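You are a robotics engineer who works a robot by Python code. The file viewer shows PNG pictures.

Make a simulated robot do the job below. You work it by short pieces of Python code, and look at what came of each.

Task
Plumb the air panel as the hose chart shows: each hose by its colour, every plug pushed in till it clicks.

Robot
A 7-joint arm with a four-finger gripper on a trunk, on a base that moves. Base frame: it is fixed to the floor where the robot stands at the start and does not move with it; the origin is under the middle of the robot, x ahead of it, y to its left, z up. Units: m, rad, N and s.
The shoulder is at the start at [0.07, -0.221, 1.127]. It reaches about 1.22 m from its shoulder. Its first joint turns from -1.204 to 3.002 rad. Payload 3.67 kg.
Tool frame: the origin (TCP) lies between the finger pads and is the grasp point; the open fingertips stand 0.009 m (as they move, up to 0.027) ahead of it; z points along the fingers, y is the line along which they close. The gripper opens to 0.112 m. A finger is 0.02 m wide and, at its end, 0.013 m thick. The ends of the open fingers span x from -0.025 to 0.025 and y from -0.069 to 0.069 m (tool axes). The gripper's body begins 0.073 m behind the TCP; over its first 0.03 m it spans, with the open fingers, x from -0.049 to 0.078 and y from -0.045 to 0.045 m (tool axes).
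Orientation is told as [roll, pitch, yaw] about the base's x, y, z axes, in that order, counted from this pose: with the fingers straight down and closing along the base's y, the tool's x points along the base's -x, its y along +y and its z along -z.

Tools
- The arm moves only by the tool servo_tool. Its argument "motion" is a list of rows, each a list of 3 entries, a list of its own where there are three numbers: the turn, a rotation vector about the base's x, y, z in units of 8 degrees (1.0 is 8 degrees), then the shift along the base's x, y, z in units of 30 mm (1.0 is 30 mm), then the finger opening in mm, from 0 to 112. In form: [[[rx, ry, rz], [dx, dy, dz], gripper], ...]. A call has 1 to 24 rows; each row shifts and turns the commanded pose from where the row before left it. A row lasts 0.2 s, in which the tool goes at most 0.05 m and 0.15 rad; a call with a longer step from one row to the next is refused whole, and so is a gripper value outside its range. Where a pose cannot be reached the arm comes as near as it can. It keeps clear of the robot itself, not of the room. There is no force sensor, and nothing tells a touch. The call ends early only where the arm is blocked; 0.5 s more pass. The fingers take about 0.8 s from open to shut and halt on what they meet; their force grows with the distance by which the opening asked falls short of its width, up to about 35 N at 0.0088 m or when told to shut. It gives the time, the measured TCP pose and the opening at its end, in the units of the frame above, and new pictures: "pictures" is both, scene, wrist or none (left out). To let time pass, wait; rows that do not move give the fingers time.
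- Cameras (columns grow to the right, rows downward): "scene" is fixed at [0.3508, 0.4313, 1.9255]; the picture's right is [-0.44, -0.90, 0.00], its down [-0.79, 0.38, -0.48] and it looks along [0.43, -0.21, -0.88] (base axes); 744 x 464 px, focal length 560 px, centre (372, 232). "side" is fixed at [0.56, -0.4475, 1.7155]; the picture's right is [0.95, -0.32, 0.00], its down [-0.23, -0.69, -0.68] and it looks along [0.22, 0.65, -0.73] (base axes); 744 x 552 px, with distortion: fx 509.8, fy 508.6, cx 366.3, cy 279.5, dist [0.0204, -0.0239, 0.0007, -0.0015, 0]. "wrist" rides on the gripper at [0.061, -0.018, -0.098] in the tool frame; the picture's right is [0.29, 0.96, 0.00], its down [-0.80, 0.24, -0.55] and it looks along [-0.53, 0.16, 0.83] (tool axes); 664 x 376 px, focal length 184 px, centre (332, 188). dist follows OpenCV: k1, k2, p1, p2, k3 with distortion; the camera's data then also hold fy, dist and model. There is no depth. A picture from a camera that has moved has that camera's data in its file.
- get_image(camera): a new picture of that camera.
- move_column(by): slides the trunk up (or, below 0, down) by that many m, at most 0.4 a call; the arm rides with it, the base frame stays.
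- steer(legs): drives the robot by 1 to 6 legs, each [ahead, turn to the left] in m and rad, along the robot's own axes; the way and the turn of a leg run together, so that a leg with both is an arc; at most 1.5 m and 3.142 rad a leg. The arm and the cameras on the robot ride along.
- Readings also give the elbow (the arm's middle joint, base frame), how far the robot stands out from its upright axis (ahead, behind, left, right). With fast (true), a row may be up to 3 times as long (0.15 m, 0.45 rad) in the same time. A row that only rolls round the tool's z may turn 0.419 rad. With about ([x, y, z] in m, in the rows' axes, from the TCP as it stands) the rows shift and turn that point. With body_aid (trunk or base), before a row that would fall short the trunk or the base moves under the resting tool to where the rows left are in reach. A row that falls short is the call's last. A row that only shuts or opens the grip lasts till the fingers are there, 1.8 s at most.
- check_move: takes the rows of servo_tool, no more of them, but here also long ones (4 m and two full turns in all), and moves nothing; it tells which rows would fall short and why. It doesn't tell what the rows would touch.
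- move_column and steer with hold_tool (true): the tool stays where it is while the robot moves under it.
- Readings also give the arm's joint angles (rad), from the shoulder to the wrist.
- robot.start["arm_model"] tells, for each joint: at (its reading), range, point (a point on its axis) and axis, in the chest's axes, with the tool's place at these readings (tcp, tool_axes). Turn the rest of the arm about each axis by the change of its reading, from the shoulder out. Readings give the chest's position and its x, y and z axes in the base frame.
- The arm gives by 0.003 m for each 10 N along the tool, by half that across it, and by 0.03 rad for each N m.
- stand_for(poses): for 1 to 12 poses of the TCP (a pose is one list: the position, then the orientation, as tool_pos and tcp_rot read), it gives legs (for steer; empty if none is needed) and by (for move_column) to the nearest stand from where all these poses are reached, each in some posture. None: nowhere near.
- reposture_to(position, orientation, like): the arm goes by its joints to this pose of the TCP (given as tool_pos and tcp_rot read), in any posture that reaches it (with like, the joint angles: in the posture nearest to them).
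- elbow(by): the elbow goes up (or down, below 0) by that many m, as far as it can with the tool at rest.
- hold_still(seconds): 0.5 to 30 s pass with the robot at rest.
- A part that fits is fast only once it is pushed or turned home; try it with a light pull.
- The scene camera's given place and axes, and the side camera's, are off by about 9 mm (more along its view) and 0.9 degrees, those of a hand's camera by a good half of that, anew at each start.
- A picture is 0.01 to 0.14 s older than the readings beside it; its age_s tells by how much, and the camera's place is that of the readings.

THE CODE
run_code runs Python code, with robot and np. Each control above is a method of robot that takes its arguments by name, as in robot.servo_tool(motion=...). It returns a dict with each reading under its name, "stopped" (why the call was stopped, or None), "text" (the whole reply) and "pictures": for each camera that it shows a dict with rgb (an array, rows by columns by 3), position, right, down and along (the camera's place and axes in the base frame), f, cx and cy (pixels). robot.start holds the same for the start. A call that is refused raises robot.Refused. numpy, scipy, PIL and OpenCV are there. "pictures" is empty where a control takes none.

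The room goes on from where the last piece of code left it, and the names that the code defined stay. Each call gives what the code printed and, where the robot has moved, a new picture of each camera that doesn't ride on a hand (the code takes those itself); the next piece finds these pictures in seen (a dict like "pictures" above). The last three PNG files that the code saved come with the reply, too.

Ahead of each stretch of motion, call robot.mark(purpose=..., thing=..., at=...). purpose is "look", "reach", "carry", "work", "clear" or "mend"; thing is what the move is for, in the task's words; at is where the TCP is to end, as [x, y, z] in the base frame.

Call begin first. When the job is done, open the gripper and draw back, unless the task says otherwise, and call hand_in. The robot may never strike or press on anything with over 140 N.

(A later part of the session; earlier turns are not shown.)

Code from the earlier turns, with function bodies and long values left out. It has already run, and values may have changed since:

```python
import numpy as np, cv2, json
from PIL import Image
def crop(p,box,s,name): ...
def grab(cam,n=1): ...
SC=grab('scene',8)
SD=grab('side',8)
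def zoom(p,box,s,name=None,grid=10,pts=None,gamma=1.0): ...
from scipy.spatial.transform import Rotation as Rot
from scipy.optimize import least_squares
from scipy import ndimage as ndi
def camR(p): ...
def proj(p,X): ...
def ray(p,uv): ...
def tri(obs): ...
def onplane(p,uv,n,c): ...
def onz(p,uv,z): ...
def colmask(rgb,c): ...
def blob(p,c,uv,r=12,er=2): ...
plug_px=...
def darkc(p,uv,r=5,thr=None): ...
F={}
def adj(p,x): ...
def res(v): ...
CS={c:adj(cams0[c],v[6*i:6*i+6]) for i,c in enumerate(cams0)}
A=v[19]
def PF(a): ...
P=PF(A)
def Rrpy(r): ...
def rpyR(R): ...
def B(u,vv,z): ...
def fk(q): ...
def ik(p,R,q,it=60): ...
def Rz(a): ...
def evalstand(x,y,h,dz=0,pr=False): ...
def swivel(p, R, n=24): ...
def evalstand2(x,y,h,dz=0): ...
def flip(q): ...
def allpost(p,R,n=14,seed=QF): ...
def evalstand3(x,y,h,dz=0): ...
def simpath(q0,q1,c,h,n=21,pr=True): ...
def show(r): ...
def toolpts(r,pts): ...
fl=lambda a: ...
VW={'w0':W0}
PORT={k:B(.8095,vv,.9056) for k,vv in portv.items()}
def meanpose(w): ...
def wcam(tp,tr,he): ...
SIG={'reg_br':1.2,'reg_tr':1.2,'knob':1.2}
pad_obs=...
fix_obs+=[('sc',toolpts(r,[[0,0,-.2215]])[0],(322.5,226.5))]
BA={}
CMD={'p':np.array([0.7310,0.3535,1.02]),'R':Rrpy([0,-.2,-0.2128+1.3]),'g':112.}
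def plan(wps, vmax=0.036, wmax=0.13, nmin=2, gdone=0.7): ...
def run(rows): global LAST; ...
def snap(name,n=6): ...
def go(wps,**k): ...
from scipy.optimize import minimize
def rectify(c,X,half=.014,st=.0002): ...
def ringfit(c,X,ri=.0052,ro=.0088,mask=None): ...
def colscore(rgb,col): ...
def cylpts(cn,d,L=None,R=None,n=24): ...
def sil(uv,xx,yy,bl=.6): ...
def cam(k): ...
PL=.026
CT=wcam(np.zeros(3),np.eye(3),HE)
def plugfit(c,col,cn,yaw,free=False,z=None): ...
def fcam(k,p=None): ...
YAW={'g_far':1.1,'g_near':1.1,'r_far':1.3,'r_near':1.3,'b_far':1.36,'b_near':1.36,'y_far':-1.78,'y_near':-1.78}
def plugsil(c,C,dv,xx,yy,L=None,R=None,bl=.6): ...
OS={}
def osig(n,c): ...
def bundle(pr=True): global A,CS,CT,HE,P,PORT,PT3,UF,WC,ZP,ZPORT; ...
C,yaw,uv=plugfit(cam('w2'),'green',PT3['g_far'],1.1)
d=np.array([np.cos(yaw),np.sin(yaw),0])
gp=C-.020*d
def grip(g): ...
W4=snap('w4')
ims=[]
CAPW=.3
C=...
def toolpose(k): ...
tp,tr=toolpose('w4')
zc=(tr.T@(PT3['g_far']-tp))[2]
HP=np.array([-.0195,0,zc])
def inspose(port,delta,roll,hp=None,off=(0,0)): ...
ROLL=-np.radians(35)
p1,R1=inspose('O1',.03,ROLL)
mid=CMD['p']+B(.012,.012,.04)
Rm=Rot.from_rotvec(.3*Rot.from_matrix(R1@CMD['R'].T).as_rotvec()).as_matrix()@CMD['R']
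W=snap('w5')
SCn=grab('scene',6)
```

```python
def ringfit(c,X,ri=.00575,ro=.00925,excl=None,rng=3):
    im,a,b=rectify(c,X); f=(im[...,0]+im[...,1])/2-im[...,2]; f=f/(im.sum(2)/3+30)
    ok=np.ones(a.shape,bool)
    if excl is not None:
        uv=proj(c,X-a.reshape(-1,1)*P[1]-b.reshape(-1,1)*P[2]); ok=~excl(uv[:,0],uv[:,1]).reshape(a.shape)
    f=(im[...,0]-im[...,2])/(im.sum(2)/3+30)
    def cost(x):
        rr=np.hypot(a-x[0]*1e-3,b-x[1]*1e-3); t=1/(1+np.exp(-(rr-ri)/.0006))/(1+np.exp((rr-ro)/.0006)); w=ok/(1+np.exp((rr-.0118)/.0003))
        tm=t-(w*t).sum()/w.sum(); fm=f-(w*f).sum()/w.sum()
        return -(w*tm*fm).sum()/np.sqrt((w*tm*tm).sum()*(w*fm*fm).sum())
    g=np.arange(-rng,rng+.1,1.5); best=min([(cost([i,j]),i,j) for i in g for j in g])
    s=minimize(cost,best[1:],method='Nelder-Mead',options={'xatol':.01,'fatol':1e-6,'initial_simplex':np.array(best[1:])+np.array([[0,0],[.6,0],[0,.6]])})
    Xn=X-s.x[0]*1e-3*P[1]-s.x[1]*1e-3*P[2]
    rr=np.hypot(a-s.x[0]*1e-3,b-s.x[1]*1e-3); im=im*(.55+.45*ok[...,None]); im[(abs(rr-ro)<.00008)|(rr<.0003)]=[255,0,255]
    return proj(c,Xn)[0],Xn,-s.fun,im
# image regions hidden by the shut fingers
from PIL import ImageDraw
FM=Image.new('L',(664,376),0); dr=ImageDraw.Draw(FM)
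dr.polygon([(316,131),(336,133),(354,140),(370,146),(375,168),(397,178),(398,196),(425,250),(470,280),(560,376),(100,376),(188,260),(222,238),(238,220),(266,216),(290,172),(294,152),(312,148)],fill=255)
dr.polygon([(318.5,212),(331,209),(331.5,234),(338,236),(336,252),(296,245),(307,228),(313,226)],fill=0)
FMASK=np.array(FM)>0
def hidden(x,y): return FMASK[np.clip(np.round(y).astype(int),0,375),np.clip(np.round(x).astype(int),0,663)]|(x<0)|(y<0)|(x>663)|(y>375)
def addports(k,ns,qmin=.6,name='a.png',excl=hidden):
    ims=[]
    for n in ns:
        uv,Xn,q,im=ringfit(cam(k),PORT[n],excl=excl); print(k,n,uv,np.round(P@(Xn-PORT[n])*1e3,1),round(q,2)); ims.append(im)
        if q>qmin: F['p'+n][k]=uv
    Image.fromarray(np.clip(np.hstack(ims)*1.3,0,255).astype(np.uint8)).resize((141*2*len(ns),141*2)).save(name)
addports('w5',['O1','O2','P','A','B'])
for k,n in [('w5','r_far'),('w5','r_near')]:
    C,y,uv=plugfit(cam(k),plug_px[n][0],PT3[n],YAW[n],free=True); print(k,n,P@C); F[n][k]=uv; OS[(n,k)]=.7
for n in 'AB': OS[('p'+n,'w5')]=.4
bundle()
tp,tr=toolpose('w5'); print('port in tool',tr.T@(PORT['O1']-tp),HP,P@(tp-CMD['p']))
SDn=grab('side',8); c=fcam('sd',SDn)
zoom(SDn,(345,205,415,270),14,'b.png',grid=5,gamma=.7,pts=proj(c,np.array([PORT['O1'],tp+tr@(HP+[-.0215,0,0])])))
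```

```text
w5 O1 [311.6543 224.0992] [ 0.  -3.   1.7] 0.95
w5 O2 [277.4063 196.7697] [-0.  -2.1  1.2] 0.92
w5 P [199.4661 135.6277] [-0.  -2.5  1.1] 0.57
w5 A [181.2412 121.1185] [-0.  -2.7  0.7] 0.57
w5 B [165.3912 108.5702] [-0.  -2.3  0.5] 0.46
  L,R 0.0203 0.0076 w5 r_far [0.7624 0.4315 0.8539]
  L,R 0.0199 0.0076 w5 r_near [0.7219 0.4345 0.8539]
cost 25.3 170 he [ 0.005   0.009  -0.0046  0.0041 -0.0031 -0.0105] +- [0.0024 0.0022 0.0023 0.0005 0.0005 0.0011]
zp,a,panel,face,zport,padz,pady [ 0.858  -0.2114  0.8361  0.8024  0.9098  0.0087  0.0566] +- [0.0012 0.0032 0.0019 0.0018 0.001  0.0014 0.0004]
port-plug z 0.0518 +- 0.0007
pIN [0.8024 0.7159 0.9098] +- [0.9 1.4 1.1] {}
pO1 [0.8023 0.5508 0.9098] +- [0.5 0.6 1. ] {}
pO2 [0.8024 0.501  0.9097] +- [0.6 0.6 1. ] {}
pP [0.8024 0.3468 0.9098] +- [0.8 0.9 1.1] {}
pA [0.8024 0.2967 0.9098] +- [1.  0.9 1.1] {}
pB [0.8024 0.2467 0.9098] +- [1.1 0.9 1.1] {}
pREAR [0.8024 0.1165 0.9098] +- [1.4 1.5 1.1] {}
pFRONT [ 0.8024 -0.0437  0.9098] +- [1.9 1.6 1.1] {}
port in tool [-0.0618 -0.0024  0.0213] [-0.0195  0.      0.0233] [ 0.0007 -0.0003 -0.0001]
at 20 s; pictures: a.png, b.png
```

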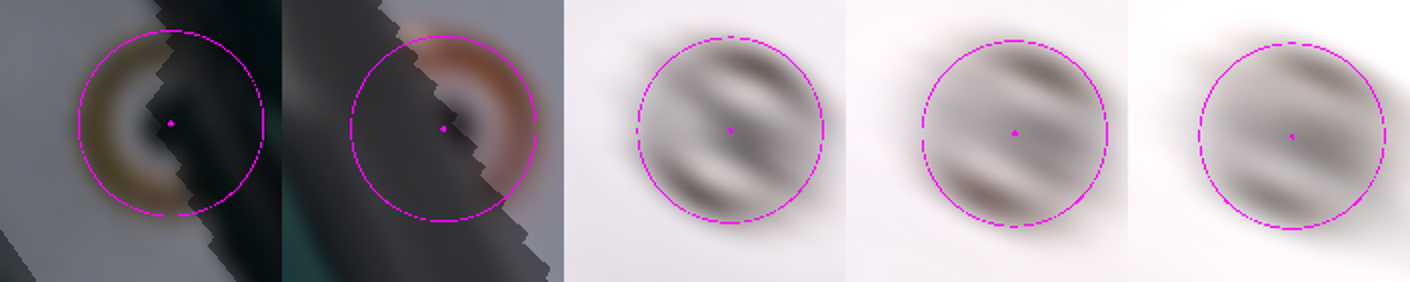

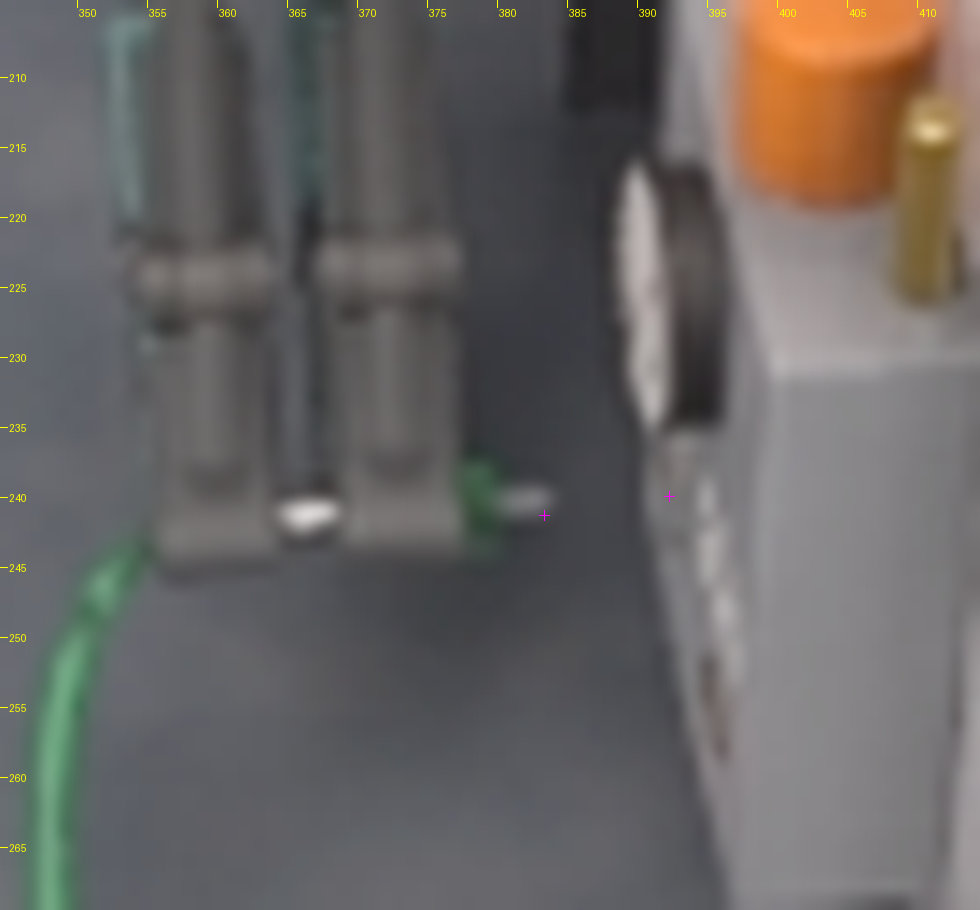

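```python
def plugsil(c,C,dv,xx,yy,L=None,R=None,bl=.6):
    pts=cylpts(C,dv,L,R); uv=proj(c,pts); s=sil(uv,xx,yy,bl); t=(c['position']-C)@dv; h=(L or PL)/2
    if t>h+.004: s=s*(1-(.95 if c['f']<300 else .5)*sil(uv[:24],xx,yy,bl))
    if t<-h-.004: s=s*(1-sil(proj(c,cylpts(C-dv*(h+.0045),dv,.009,.0036)),xx,yy,bl))
    return s
for n in plug_px:
    for k in list(F[n]):
        if k=='w0' or (n=='g_far' and k=='w4'): continue
        C,y,uv=plugfit(cam(k) if k[0]=='w' else fcam(k),plug_px[n][0],PT3[n],YAW[n],free=True); print(k,n,np.round(P@(C-PT3[n])*1e3,1),round(np.degrees(y),1)); F[n][k]=uv
for n,uv in (('P',(199.5,135.6)),('A',(181.2,121.1)),('B',(165.4,108.6))): F['p'+n]['w5']=np.array(uv); OS[('p'+n,'w5')]=.4
bundle()
for k in('w3','w4'):
    tp,tr=toolpose(k); print(k,tr.T@(PT3['g_far']-tp))
tp,tr=toolpose('w5'); print('port in tool',tr.T@(PORT['O1']-tp),P@(tp-CMD['p']))
print({k:np.round(x*1e3,1) for k,x in BA['d'].items()})
X=onplane(CS['sd'],(383.5,240.1),tr[:,1],tr[:,1]@tp); print('tip from side',tr.T@(X-tp))
zoom(VW['w5'],(370,25,430,95),14,'a.png',grid=5,gamma=.7)
```

```text
L,R 0.0268 0.0073 sc g_far [-0.3 -0.5  0. ] 63.4
  L,R 0.0287 0.0077 sd g_far [ 0.2 -2.9  0. ] 64.4
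  L,R 0.0263 0.0073 w1 g_far [-0.2 -0.4  0. ] 63.0
  L,R 0.0257 0.0069 w2 g_far [-0.1 -0.4  0. ] 63.2
  L,R 0.0255 0.0069 w3 g_far [-0.2 -0.7  0. ] 63.4
  L,R 0.0269 0.0072 sc g_near [-0.2 -0.5 -0. ] 62.9
  L,R 0.0282 0.0077 sd g_near [-0.  -2.9 -0. ] 63.3
  L,R 0.0263 0.0073 w1 g_near [-0.1 -0.1 -0. ] 63.1
  L,R 0.0275 0.0076 sc r_far [ 0.1  0.2 -0. ] 74.5
  L,R 0.0278 0.0075 sd r_far [ 0.6 -2.6 -0. ] 72.9
  L,R 0.0263 0.0072 w1 r_far [ 0. -0. -0.] 73.7
  L,R 0.0261 0.0069 w2 r_far [ 0.1  0.  -0. ] 73.9
  L,R 0.026 0.0068 w3 r_far [ 0.  0. -0.] 73.8
  L,R 0.026 0.0068 w4 r_far [-0. -0. -0.] 73.8
  L,R 0.0281 0.0074 w5 r_far [ 0.4  2.4 -0. ] 74.1
  L,R 0.0276 0.0076 sc r_near [-0.1 -0.  -0. ] 74.5
  L,R 0.0276 0.0075 sd r_near [ 0.6 -2.6 -0. ] 74.4
  L,R 0.0266 0.0072 w1 r_near [ 0.1 -0.1 -0. ] 74.3
  L,R 0.0261 0.007 w2 r_near [ 0.1  0.1 -0. ] 73.6
  L,R 0.0259 0.0069 w3 r_near [ 0.  0. -0.] 73.6
  L,R 0.026 0.0069 w4 r_near [-0.  0. -0.] 73.8
  L,R 0.0279 0.0074 w5 r_near [ 0.2  2.7 -0. ] 74.0
  L,R 0.0249 0.0075 sc b_far [-0.4  0.8  0. ] 79.4
  L,R 0.0251 0.0071 sd b_far [ 0.4 -0.6  0. ] 80.3
  L,R 0.0247 0.0076 sc b_near [-0.5  0.7  0. ] 80.3
  L,R 0.0254 0.0073 sd b_near [ 0.5 -1.1  0. ] 80.5
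  L,R 0.0262 0.0078 sc y_far [-0.5  1.4  0. ] -100.1
  L,R 0.026 0.0072 sd y_far [ 0.4 -0.5  0. ] -99.2
  L,R 0.0266 0.0077 sc y_near [-0.7  1.2  0. ] -100.0
  L,R 0.0259 0.0073 sd y_near [ 0.4 -0.6  0. ] -99.8
cost 22.0 176 he [ 0.0064  0.0095 -0.0052  0.0041 -0.003  -0.0103] +- [0.002  0.0021 0.0023 0.0005 0.0004 0.0011]
zp,a,panel,face,zport,padz,pady [ 0.8562 -0.212   0.8358  0.8018  0.9099  0.0092  0.0566] +- [0.0011 0.0029 0.0017 0.0015 0.001  0.0013 0.0004]
port-plug z 0.0537 +- 0.0007
pIN [0.8018 0.716  0.9099] +- [0.9 1.4 1. ] {}
pO1 [0.8018 0.551  0.9099] +- [0.6 0.6 1. ] {}
pO2 [0.8019 0.5012 0.9098] +- [0.6 0.6 1. ] {}
pP [0.8018 0.3468 0.9099] +- [0.7 0.9 1. ] {}
pA [0.8018 0.2968 0.9099] +- [0.8 0.9 1. ] {}
pB [0.8018 0.2468 0.9098] +- [0.9 0.9 1. ] {}
pREAR [0.8018 0.1169 0.9099] +- [1.3 1.5 1. ] {}
pFRONT [ 0.8019 -0.0433  0.9099] +- [1.7 1.5 1. ] {}
w3 [-0.0193 -0.0006  0.0216]
w4 [-0.0194  0.0001  0.0212]
port in tool [-0.0616 -0.0024  0.0216] [ 0.0006 -0.0005  0.0002]
{'w0': array([ 0.3,  1. , -0.4, -0.2, -0. , -0.3]), 'w1': array([-0.3, -0.2,  0.1,  0.1, -0. ,  0.1]), 'w2': array([ 0.3,  0. , -0. , -0.4,  0.5, -0.1]), 'w3': array([-0. , -0.3,  0. ,  0.3, -0.2,  0.6]), 'w4': array([ 0.1,  0.1, -0. ,  0.3, -0.5, -0.2]), 'w5': array([-0.2,  0.2,  0.4, -0.1,  0.6, -0.2])}
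tip from side [-0.0414 -0.      0.0209]
at 20 s; pictures: a.png
```

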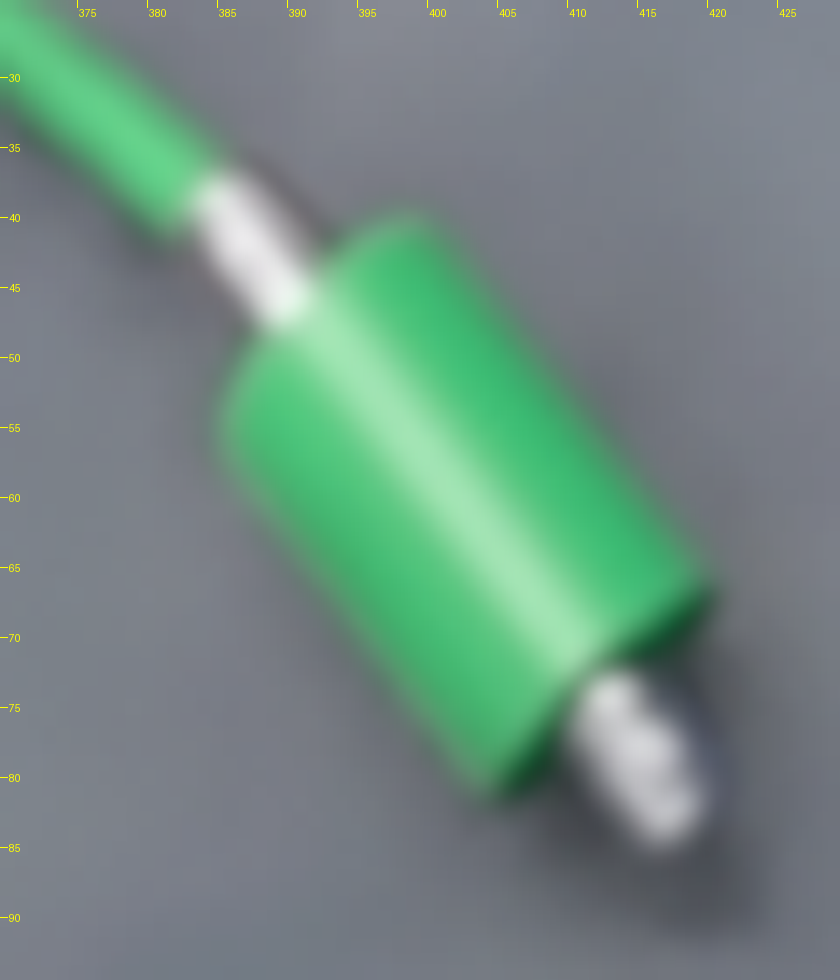

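```python
HP=np.array([-.0194,0,.0212])
def aim(k,port,delta,hp=None,keepR=True):
    # commanded TCP that puts the plug's front face delta before the port, from view k
    hp=HP if hp is None else hp
    tp,tr=toolpose(k); need=PORT[port]-delta*P[0]-(tp+tr@(hp+[-PL/2,0,0]))
    return VW[k]['cmd']['p']+need,need
p2,need=aim('w5','O1',.0125); print(P@need)
r=go([(p2,CMD['R'],0)],vmax=.012)
W=snap('w6'); addports('w6',['O1','O2'])
zoom(W,(295,175,350,240),14,'b.png',grid=5,gamma=.6,pts=proj(CT,np.array([HP+[-.013-.0125,0,0],HP+[-.0215,0,0]])))
SDn=grab('side',8); zoom(SDn,(355,215,410,265),16,'c.png',grid=5,gamma=.7,pts=proj(CS['sd'],PORT['O1']))
```

```text
[ 0.0167 -0.0021  0.001 ]
3 rows
t 21.2 uvz [0.7556 0.5639 0.9272] rpy [-0.607, 0.002, -0.207] gap 0.0142 q [2.009, 0.318, 0.379, 1.03, -0.747, -1.655, 1.257] elbow [0.582 0.287 1.308] stopped None
   meas-cmd uvz mm [-0.7  0.5  0. ] rot [0.0039 0.002  0.0039]
w6 meanpose-cmd uvz mm [-0.  -0.9  0. ]
w6 O1 [317.661  212.7718] [-0.  -1.   0.5] 0.94
w6 O2 [281.3755 185.2604] [ 0.  -0.4  0.1] 0.91
at 21 s; pictures: scene, side, a.png, b.png, c.png
```

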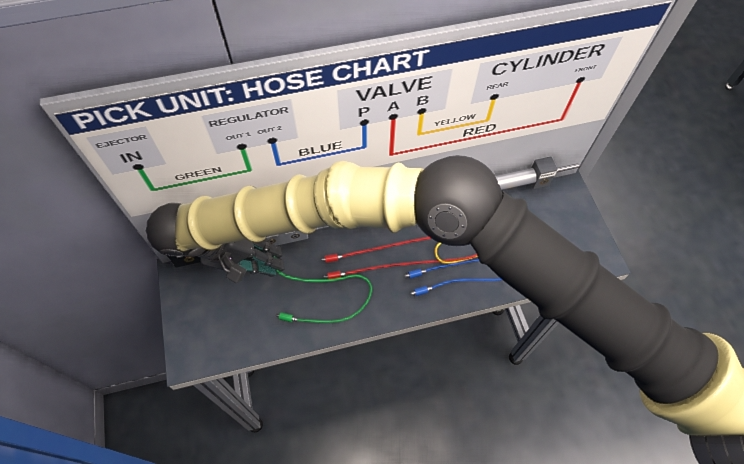

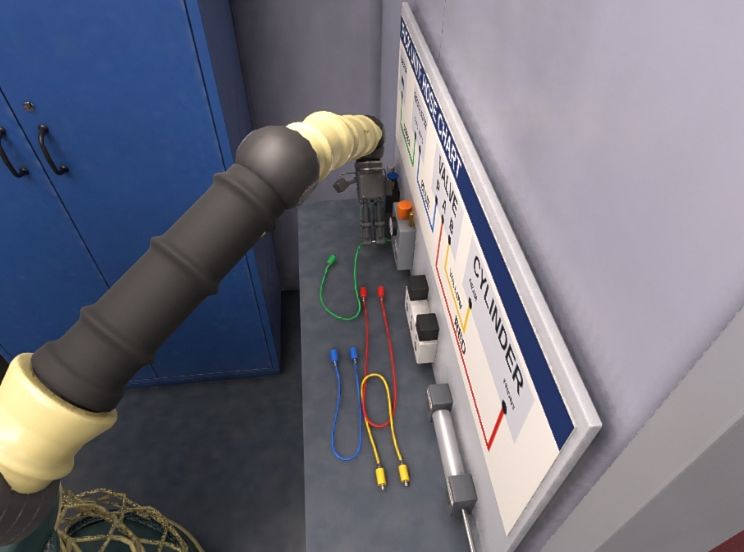

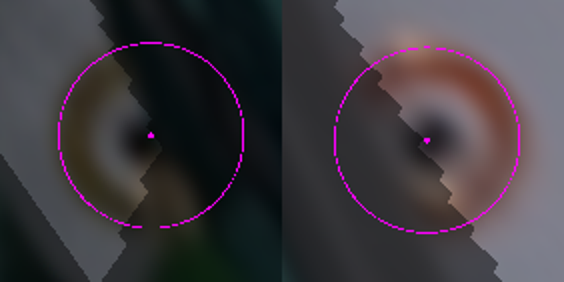

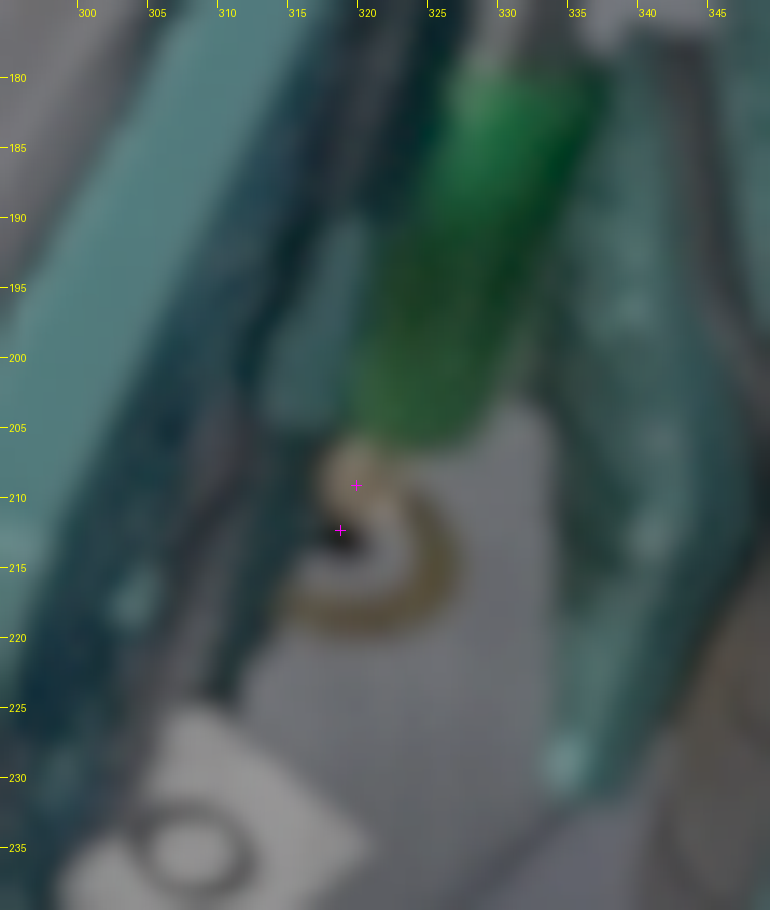

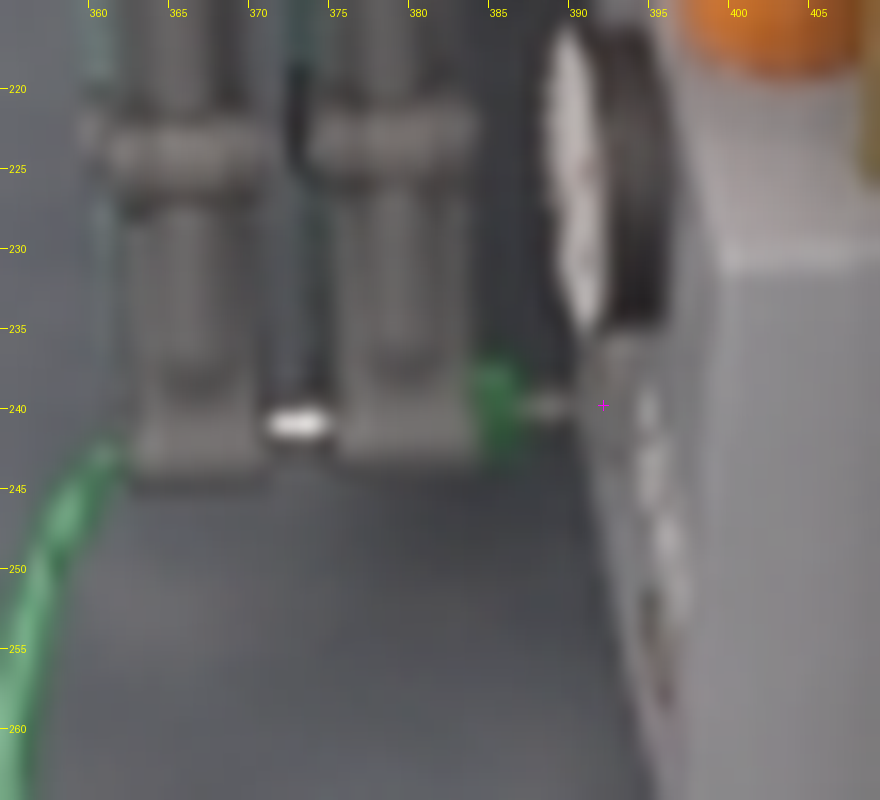

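```python
OS[('pO1','w6')]=.5;OS[('pO1','w5')]=.4;OS[('pO2','w6')]=.4;OS[('pO2','w5')]=.4
bundle(False)
p3,need=aim('w6','O1',-.003); print(P@need)
SD6=SDn
robot.mark(purpose='work',thing='green hose plug into regulator OUT 1',at=fl(p3))
r=go([(p3,CMD['R'],0)],vmax=.005)
W=snap('w7')
zoom(W,(265,155,360,255),10,'b.png',grid=5,gamma=.6,pts=proj(CT,np.array([HP+[-.013,0,0]])))
SD7=grab('side',8); zoom(SD7,(355,215,410,265),16,'c.png',grid=5,gamma=.7,pts=proj(CS['sd'],PORT['O1']))
def shift(a,b,box):
    ga=cv2.GaussianBlur(a['rgb'].astype(np.float32).mean(2),(0,0),.7);gb=cv2.GaussianBlur(b['rgb'].astype(np.float32).mean(2),(0,0),.7)
    yy,xx=np.mgrid[box[1]:box[3],box[0]:box[2]]; t=ga[yy,xx].ravel()
    def cost(s): return -np.corrcoef(t,ndi.map_coordinates(gb,[yy+s[1],xx+s[0]],order=3).ravel())[0,1]
    m=cv2.matchTemplate(gb[box[1]-15:box[3]+15,box[0]-15:box[2]+15],ga[box[1]:box[3],box[0]:box[2]],cv2.TM_CCOEFF_NORMED); j=np.unravel_index(m.argmax(),m.shape); s0=np.array([j[1]-15.,j[0]-15.])
    s=minimize(cost,s0,method='Nelder-Mead',options={'xatol':.01,'fatol':1e-6,'initial_simplex':s0+np.array([[0,0],[.5,0],[0,.5]])}); return s.x,-s.fun
print(shift(SD6,SD7,(359,218,381,247)),proj(CS['sd'],PORT['O1']+.001*P[0])-proj(CS['sd'],PORT['O1']))
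```

```text
[ 0.0161 -0.      0.0006]
5 rows
t 22.6 uvz [0.7688 0.5627 0.9273] rpy [-0.611, 0.01, -0.217] gap 0.0135 q [1.988, 0.319, 0.374, 0.979, -0.74, -1.677, 1.227] elbow [0.59  0.284 1.297] stopped None
   meas-cmd uvz mm [-3.6 -0.7 -0.4] rot [-0.0001  0.01   -0.0061]
w7 meanpose-cmd uvz mm [-2.9 -1.1 -0.3]
(array([ 5.6757, -0.4834]), np.float64(0.798425422405086)) [[ 0.4227 -0.0301]]
at 23 s; pictures: scene, side, b.png, c.png
```

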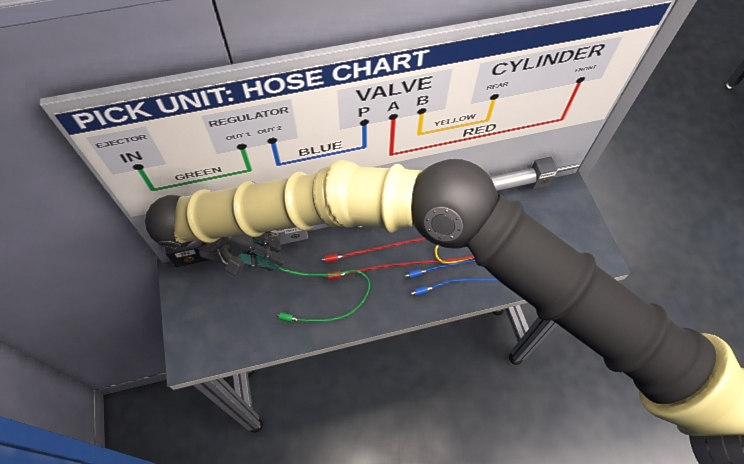

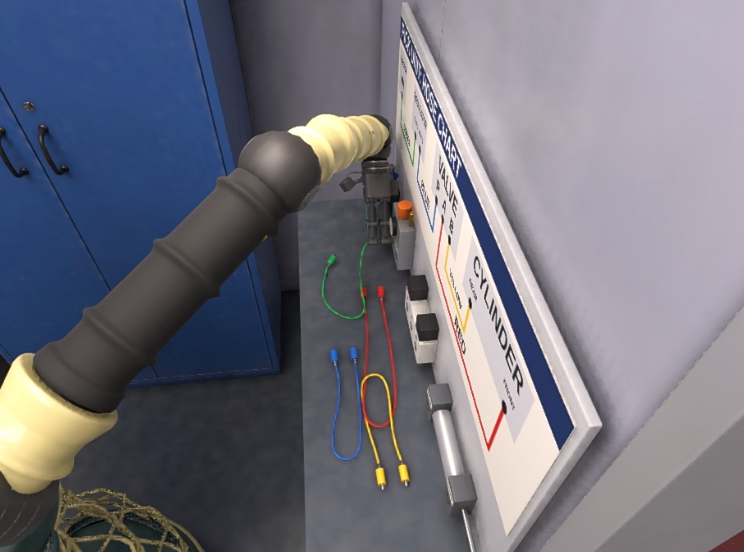

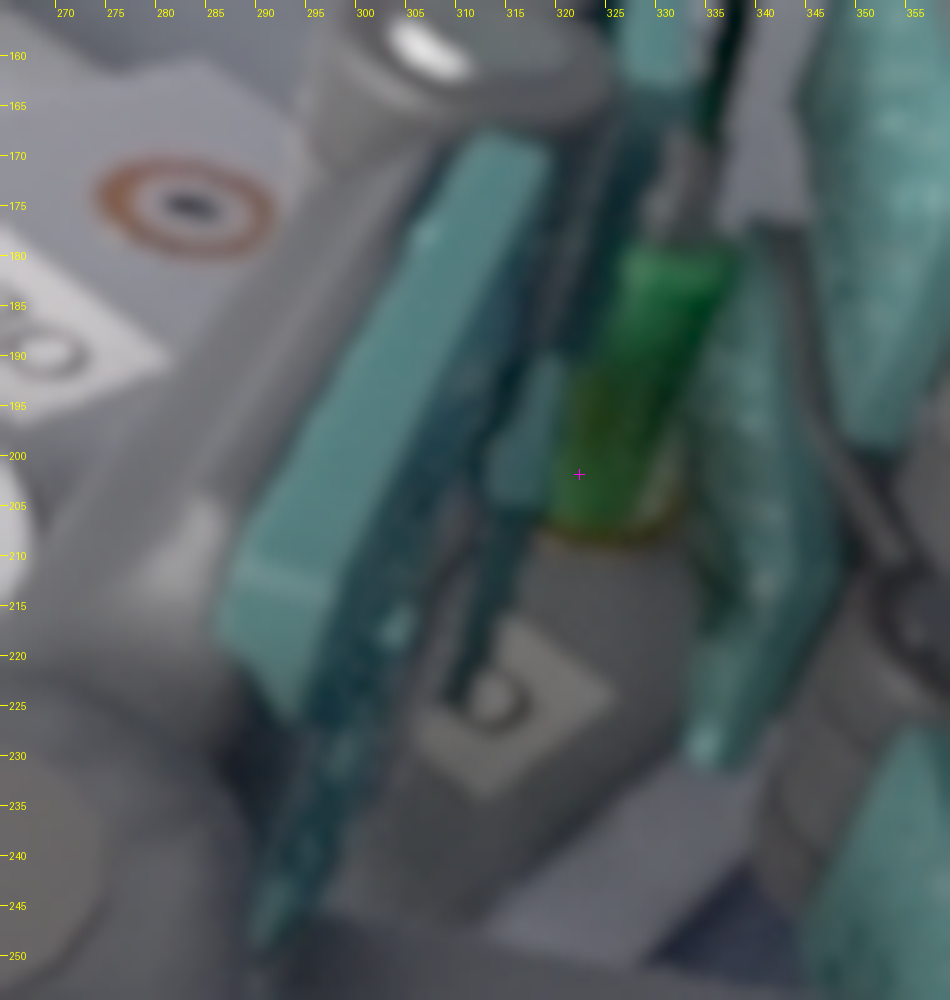

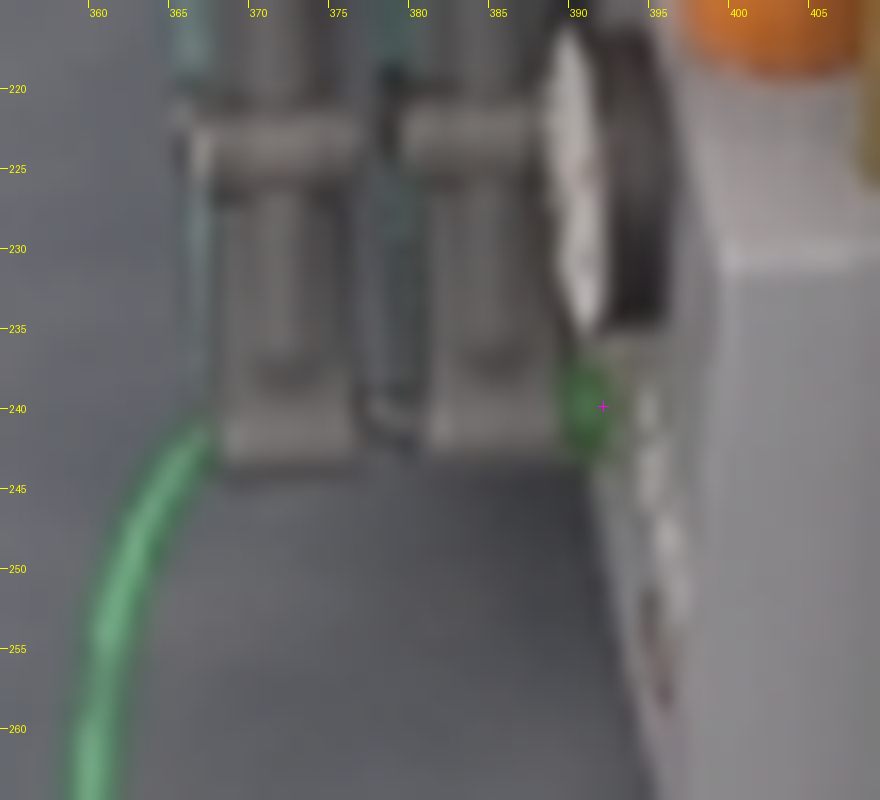

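```python
def facegap(k,port,refs):
    # distance of the plug's front face from the port, from the rings seen in view k
    for n in refs:
        uv,Xn,q,im=ringfit(cam(k),PORT[n],excl=hidden); F['p'+n][k]=uv; OS[('p'+n,k)]=.3
    bundle(False); tp,tr=toolpose(k); e=P@(PORT[port]-(tp+tr@(HP+[-PL/2,0,0]))); print(k,'port - plug front (mm)',np.round(e*1e3,2),'pose-cmd',np.round(P@(tp-VW[k]['cmd']['p'])*1e3,2))
facegap('w7','O1',['O2'])
pp=CMD['p']-.0045*P[0]
robot.mark(purpose='work',thing='light pull on green hose plug in OUT 1',at=fl(pp))
r=go([(pp,CMD['R'],0)],vmax=.005)
W=snap('w8'); facegap('w8','O1',['O2'])
zoom(W,(265,155,360,255),10,'b.png',grid=5,gamma=.6,pts=proj(CT,np.array([HP+[-.013,0,0]])))
SD8=grab('side',8); print(shift(SD7,SD8,(366,232,388,247)),shift(VW['w7'],VW['w8'],(316,216,331,236)),shift(VW['w7'],VW['w8'],(324,174,340,190)))
```

```text
w7 port - plug front (mm) [0.14 0.94 0.47] pose-cmd [-2.94 -1.14 -0.29]
2 rows
t 23.1 uvz [0.7687 0.5624 0.927 ] rpy [-0.61, 0.001, -0.212] gap 0.0135 q [1.993, 0.316, 0.37, 0.99, -0.744, -1.669, 1.232] elbow [0.586 0.287 1.303] stopped None
   meas-cmd uvz mm [ 0.8 -1.  -0.7] rot [ 0.0009  0.001  -0.0011]
w8 meanpose-cmd uvz mm [ 1.5 -1.  -0.2]
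w8 port - plug front (mm) [0.23 0.71 0.18] pose-cmd [ 1.32 -1.07 -0.26]
(array([-0.0878,  0.1753]), np.float64(0.9721819374119991)) (array([-0.0714,  0.3179]), np.float64(0.9986629147091781)) (array([-0.0339, -0.0339]), np.float64(0.9923289078422747))
at 23 s; pictures: scene, side, b.png
```

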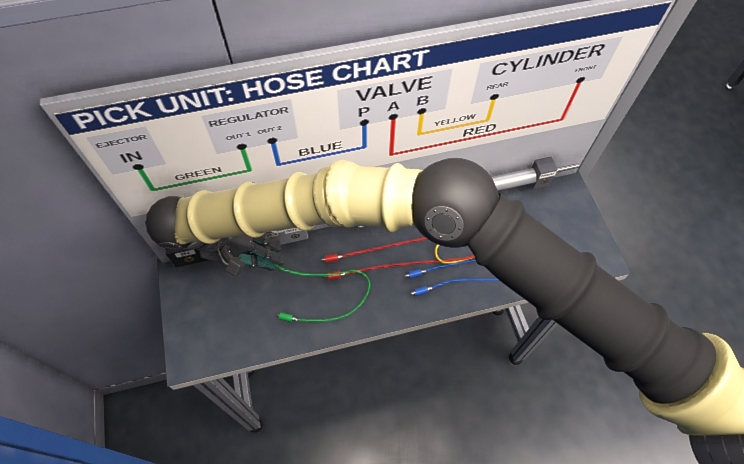

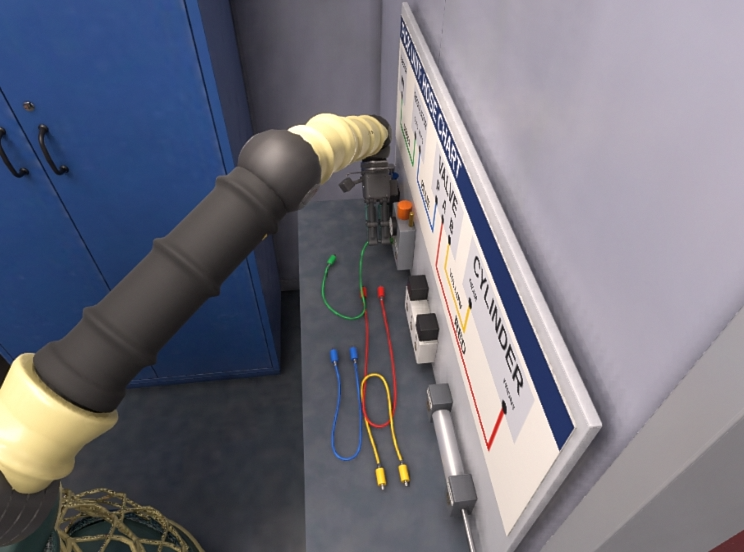

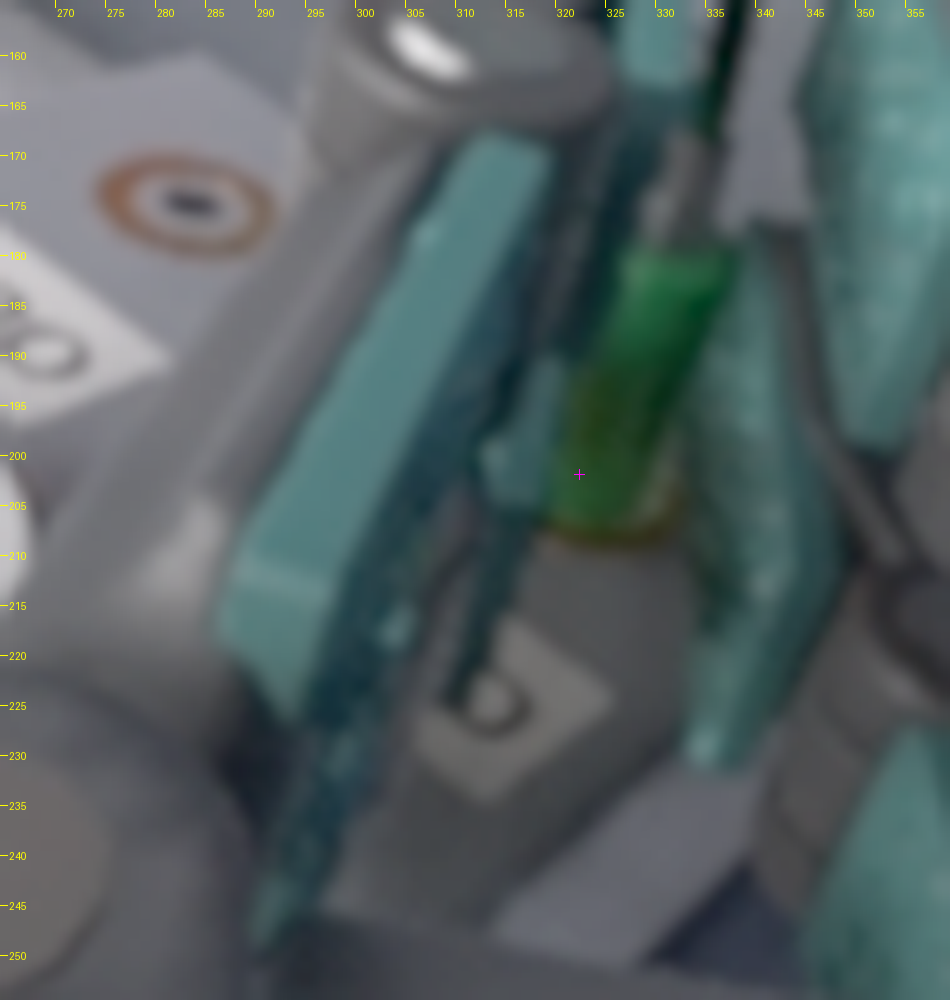

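```python
pp=CMD['p']-.0012*P[0]
r=go([(pp,CMD['R'],0)],vmax=.005,nmin=1)
W=snap('w9'); facegap('w9','O1',['O2'])
SD9=grab('side',8); print(shift(SD7,SD9,(366,232,388,247)),shift(VW['w7'],VW['w9'],(316,216,331,236)),shift(VW['w7'],VW['w9'],(324,174,340,190)))
SCn=grab('scene',6); zoom(SCn,(200,220,420,340),6,'c.png',gamma=.7)
```

```text
2 rows
t 23.6 uvz [0.7685 0.5625 0.9269] rpy [-0.61, 0.0, -0.212] gap 0.0135 q [1.995, 0.316, 0.368, 0.993, -0.745, -1.667, 1.234] elbow [0.585 0.286 1.301] stopped None
   meas-cmd uvz mm [ 1.9 -1.  -0.8] rot [ 0.0009  0.     -0.0011]
w9 meanpose-cmd uvz mm [ 2.4 -1.1 -0.7]
w9 port - plug front (mm) [0.26 0.8  0.38] pose-cmd [ 2.44 -1.18 -0.59]
(array([-0.1932,  0.1659]), np.float64(0.7946978297642571)) (array([-0.1194,  0.4183]), np.float64(0.9978806767501417)) (array([-0.0016,  0.0618]), np.float64(0.9915934498782274))
at 24 s; pictures: scene, side, c.png
```

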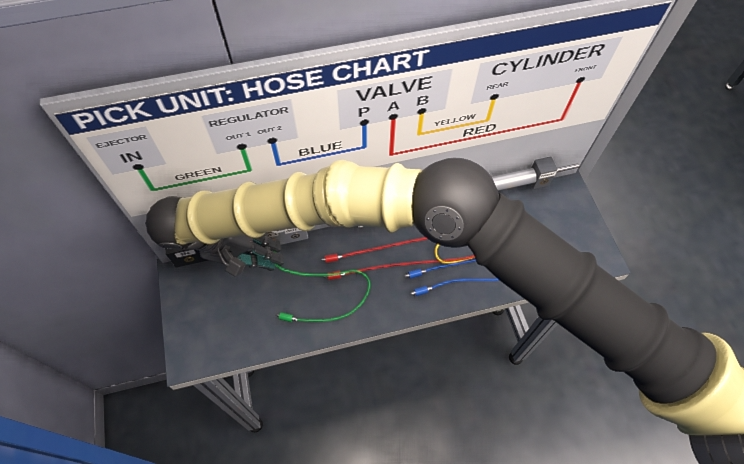

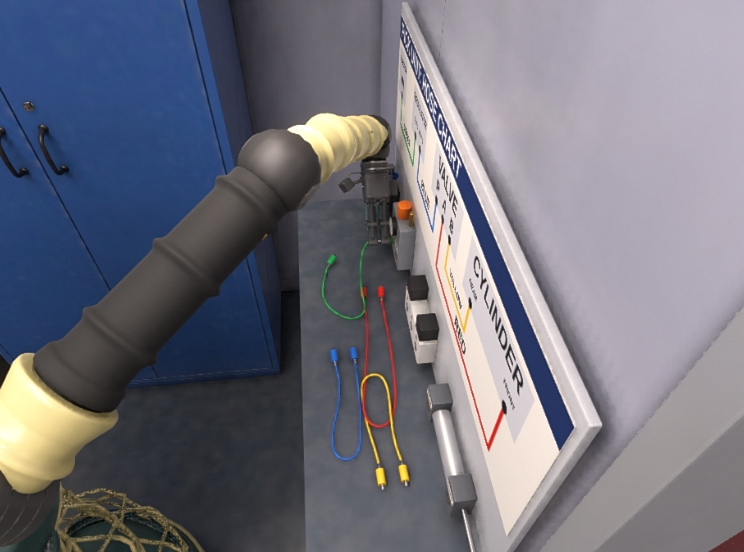

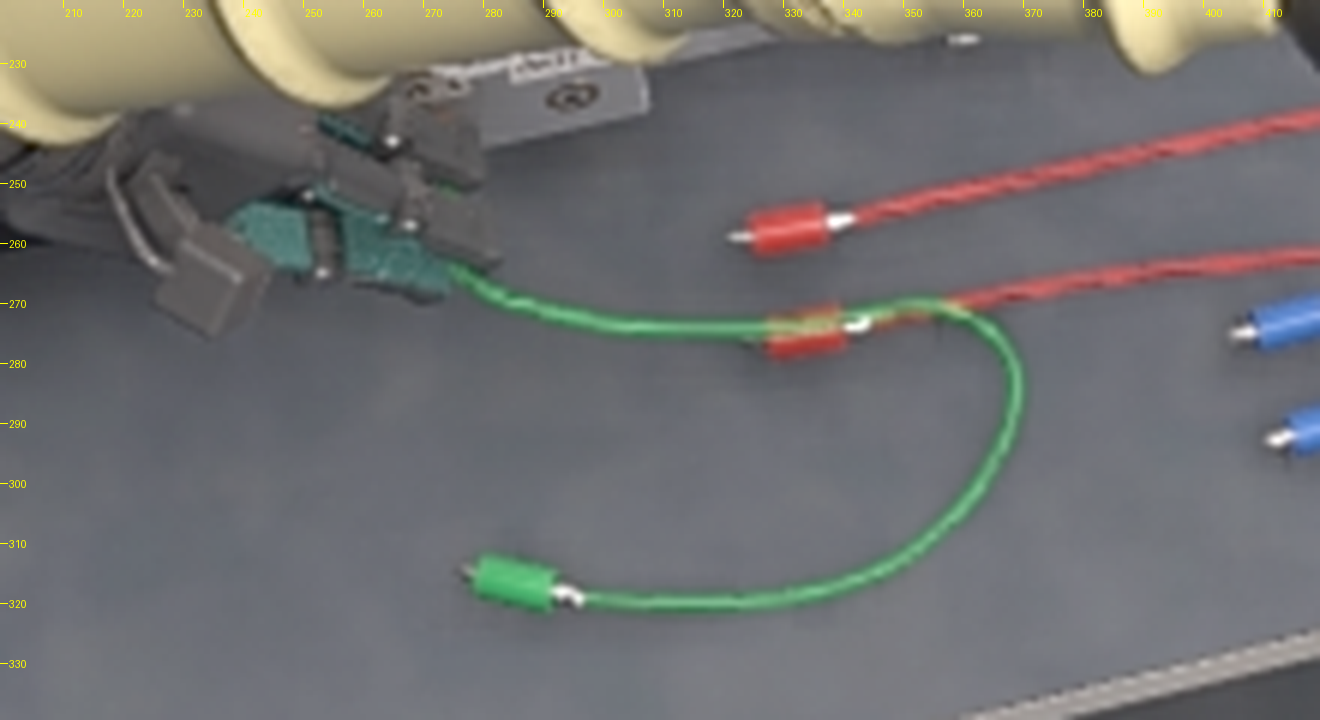

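```python
def findplug(p,col,uv,yaw,k='sc'):
    c=fcam(k,p); C=onz(c,uv,ZP)
    for i in range(2): C,yaw,uv=plugfit(c,col,C,yaw)
    print(col,'at',P@C,'yaw',round(np.degrees(yaw),1)); return C,yaw,uv
def grasppose(C,yaw,back=.0195):
    d=np.array([np.cos(yaw),np.sin(yaw),0]); p=C-back*d; p[2]=ZP+.0207; return p,Rrpy([0,0,yaw])
def Rmix(Ra,Rb,t): return Rot.from_rotvec(t*Rot.from_matrix(Rb@Ra.T).as_rotvec()).as_matrix()@Ra
def release(g=27,slack=.0022):
    return run([[[0,0,0],fl(slack*P[0]/.03),float(g)],[[0,0,0],[0,0,0],float(g)]])
C,yaw,uv=findplug(SCn,'green',(285.5,316.5),.93)
gp,gR=grasppose(C,yaw)
up=CMD['p']-.028*CMD['R'][:,2]-.008*P[0]
robot.mark(purpose='clear',thing='green hose plug in OUT 1',at=fl(up))
release()
robot.mark(purpose='reach',thing='other green hose plug',at=fl(gp))
R_=CMD['R']
r=go([(up,R_,30),(B(.69,.56,.955),Rmix(R_,gR,.55),32),(gp+[0,0,.03],gR,32),(gp,gR,32)])
W=snap('w10'); zoom(W,(0,0,664,376),2.2,'a.png',grid=50,gamma=.8,pts=proj(W,np.array(list(PORT.values())+[C])))
```

```text
green at [0.6556 0.5531 0.8564] yaw 50.4
t 24.4 uvz [0.7687 0.5649 0.9284] rpy [-0.61, 0.0, -0.21] gap 0.0263 q [1.991, 0.314, 0.368, 0.984, -0.744, -1.67, 1.229] elbow [0.585 0.29  1.302] stopped None
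   meas-cmd uvz mm [-0.2  1.5  0.7] rot [0.0009 0.     0.0009]
15 rows
t 28.0 uvz [0.6473 0.5347 0.8774] rpy [0.001, 0.0, 0.879] gap 0.0313 q [2.18, 0.66, 0.583, 1.693, -1.089, -0.997, 0.616] elbow [0.673 0.124 1.346] stopped None
   meas-cmd uvz mm [ 0.7 -1.1  0.3] rot [ 0.0005  0.0009 -0.0015]
w10 meanpose-cmd uvz mm [ 1.2 -1.5 -0. ]
at 28 s; pictures: scene, side, a.png
```

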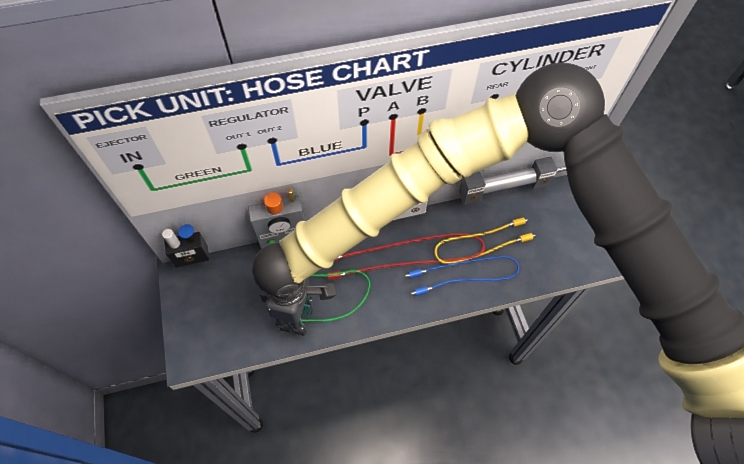

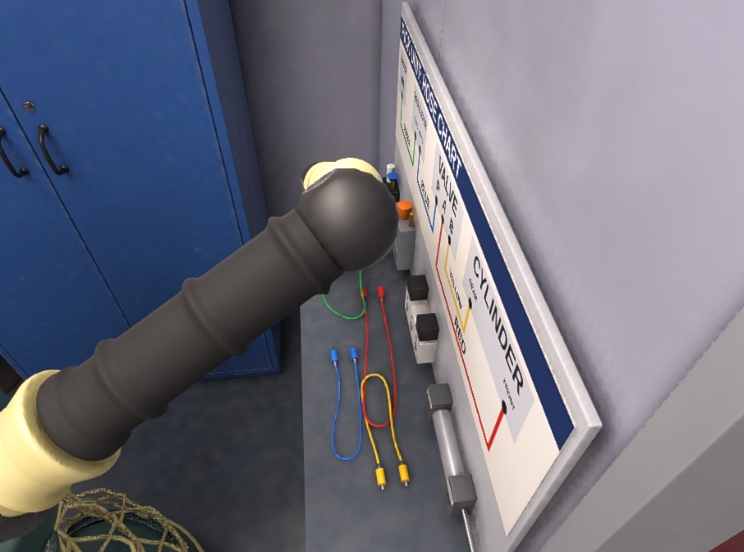

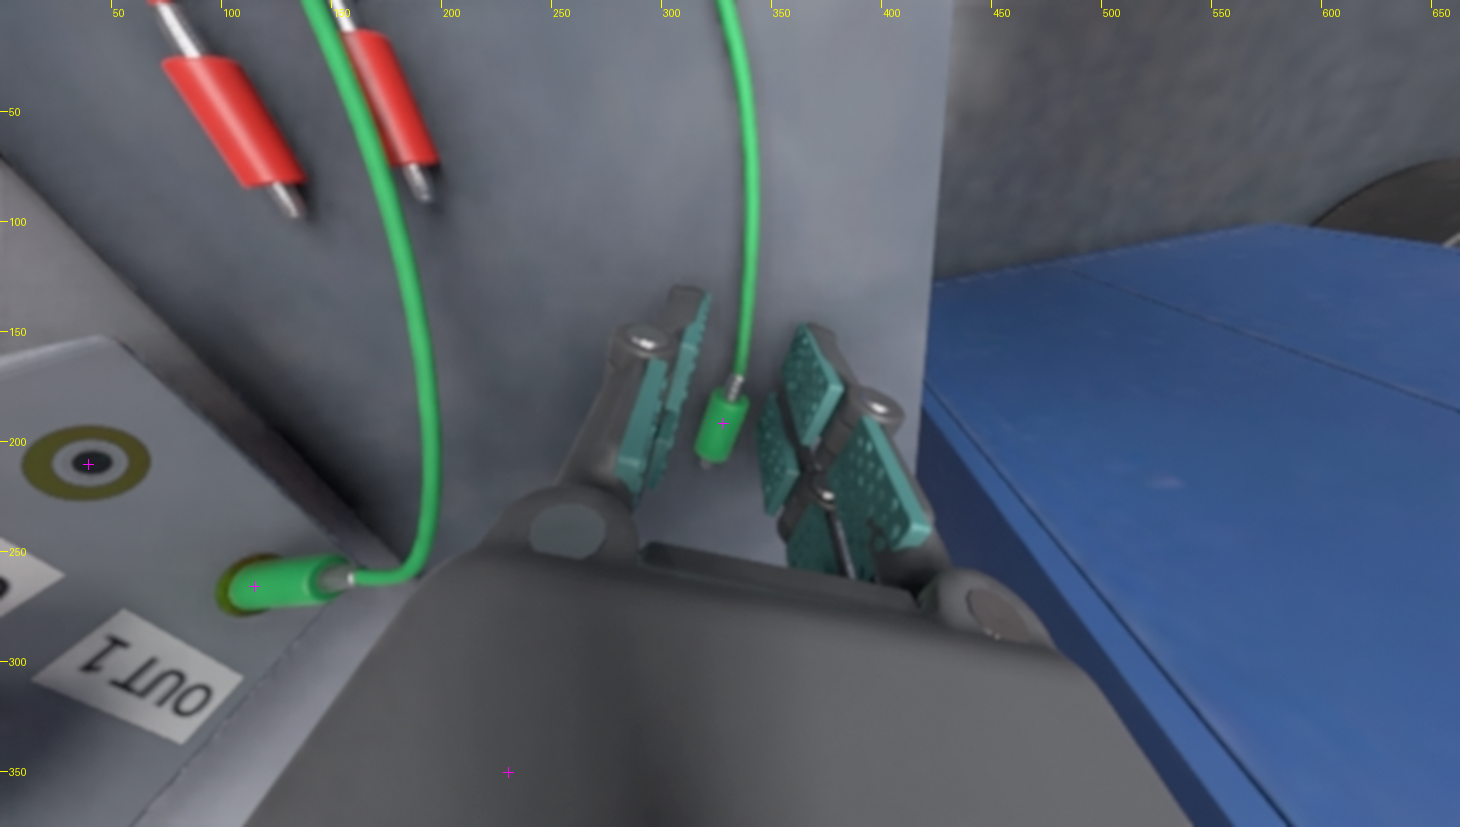

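```python
def inhand(k,col,C,yaw):
    c=cam(k); C,yaw,uv=plugfit(c,col,C,yaw); C,yaw,uv=plugfit(c,col,C,yaw); tp,tr=toolpose(k); h=tr.T@(C-tp)
    print('plug in tool',np.round(h*1e3,1),'yaw off',round(np.degrees(yaw-rpyR(tr)[2]),1)); return h
addports('w10',['O2'],excl=None)
F['r_far']['w10']=plugfit(cam('w10'),'red',PT3['r_far'],1.29)[2]; OS[('r_far','w10')]=.6
bundle(False); print(ZP,ZPORT,UF,A,HE)
h=inhand('w10','green',C,yaw); HP=np.array([h[0],0,h[2]])
robot.mark(purpose='reach',thing='other green hose plug',at=fl(gp))
r=grip(0); W=snap('w11'); print('plug shift in picture',shift(VW['w10'],VW['w11'],(324,198,330,212)))
p1,R1=inspose('IN',.022,0)
robot.mark(purpose='carry',thing='green hose plug to ejector IN',at=fl(inspose('IN',0,0)[0]))
R_=CMD['R']
r=go([(CMD['p']+B(.005,.025,.035),Rmix(R_,R1,.12),0),(p1+B(-.045,-.035,.005),Rmix(R_,R1,.8),0),(p1,R1,0)])
W=snap('w12'); zoom(W,(0,0,664,376),2.2,'a.png',grid=50,gamma=.7,pts=proj(W,np.array(list(PORT.values()))))
zoom(W,(290,170,350,255),11,'b.png',grid=5,gamma=.5,pts=proj(CT,np.array([HP+[-.013-.022,0,0],HP+[-.0215,0,0]])))
```

```text
w10 O2 [ 41.3993 209.9078] [-0.   0.1 -0.6] 0.97
0.8569525293390629 0.9101173185766238 0.8019456093550561 -0.21194898288485217 [ 0.0064  0.0088 -0.0051  0.0043 -0.0031 -0.0106]
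plug in tool [-21.1   1.4  20.6] yaw off -0.7
t 28.8 uvz [0.6478 0.5347 0.8769] rpy [0.001, 0.0, 0.879] gap 0.0138 q [2.18, 0.661, 0.583, 1.693, -1.089, -0.997, 0.614] elbow [0.673 0.124 1.346] stopped None
   meas-cmd uvz mm [ 1.2 -1.  -0.2] rot [ 0.0005  0.0009 -0.0015]
w11 meanpose-cmd uvz mm [ 1.6 -1.4 -0.5]
plug shift in picture (array([-0.6617,  0.4285]), np.float64(0.9087782116353689))
10 rows
t 31.3 uvz [0.7454 0.7167 0.9297] rpy [-0.002, 0.0, -0.213] gap 0.0137 q [1.972, 0.349, 0.578, 0.946, -0.716, -1.213, 1.292] elbow [0.597 0.282 1.295] stopped None
   meas-cmd uvz mm [-0.5  0.9 -1. ] rot [-0.002   0.     -0.0011]
w12 meanpose-cmd uvz mm [-0.5 -0.  -1. ]
at 31 s; pictures: scene, side, a.png, b.png
```

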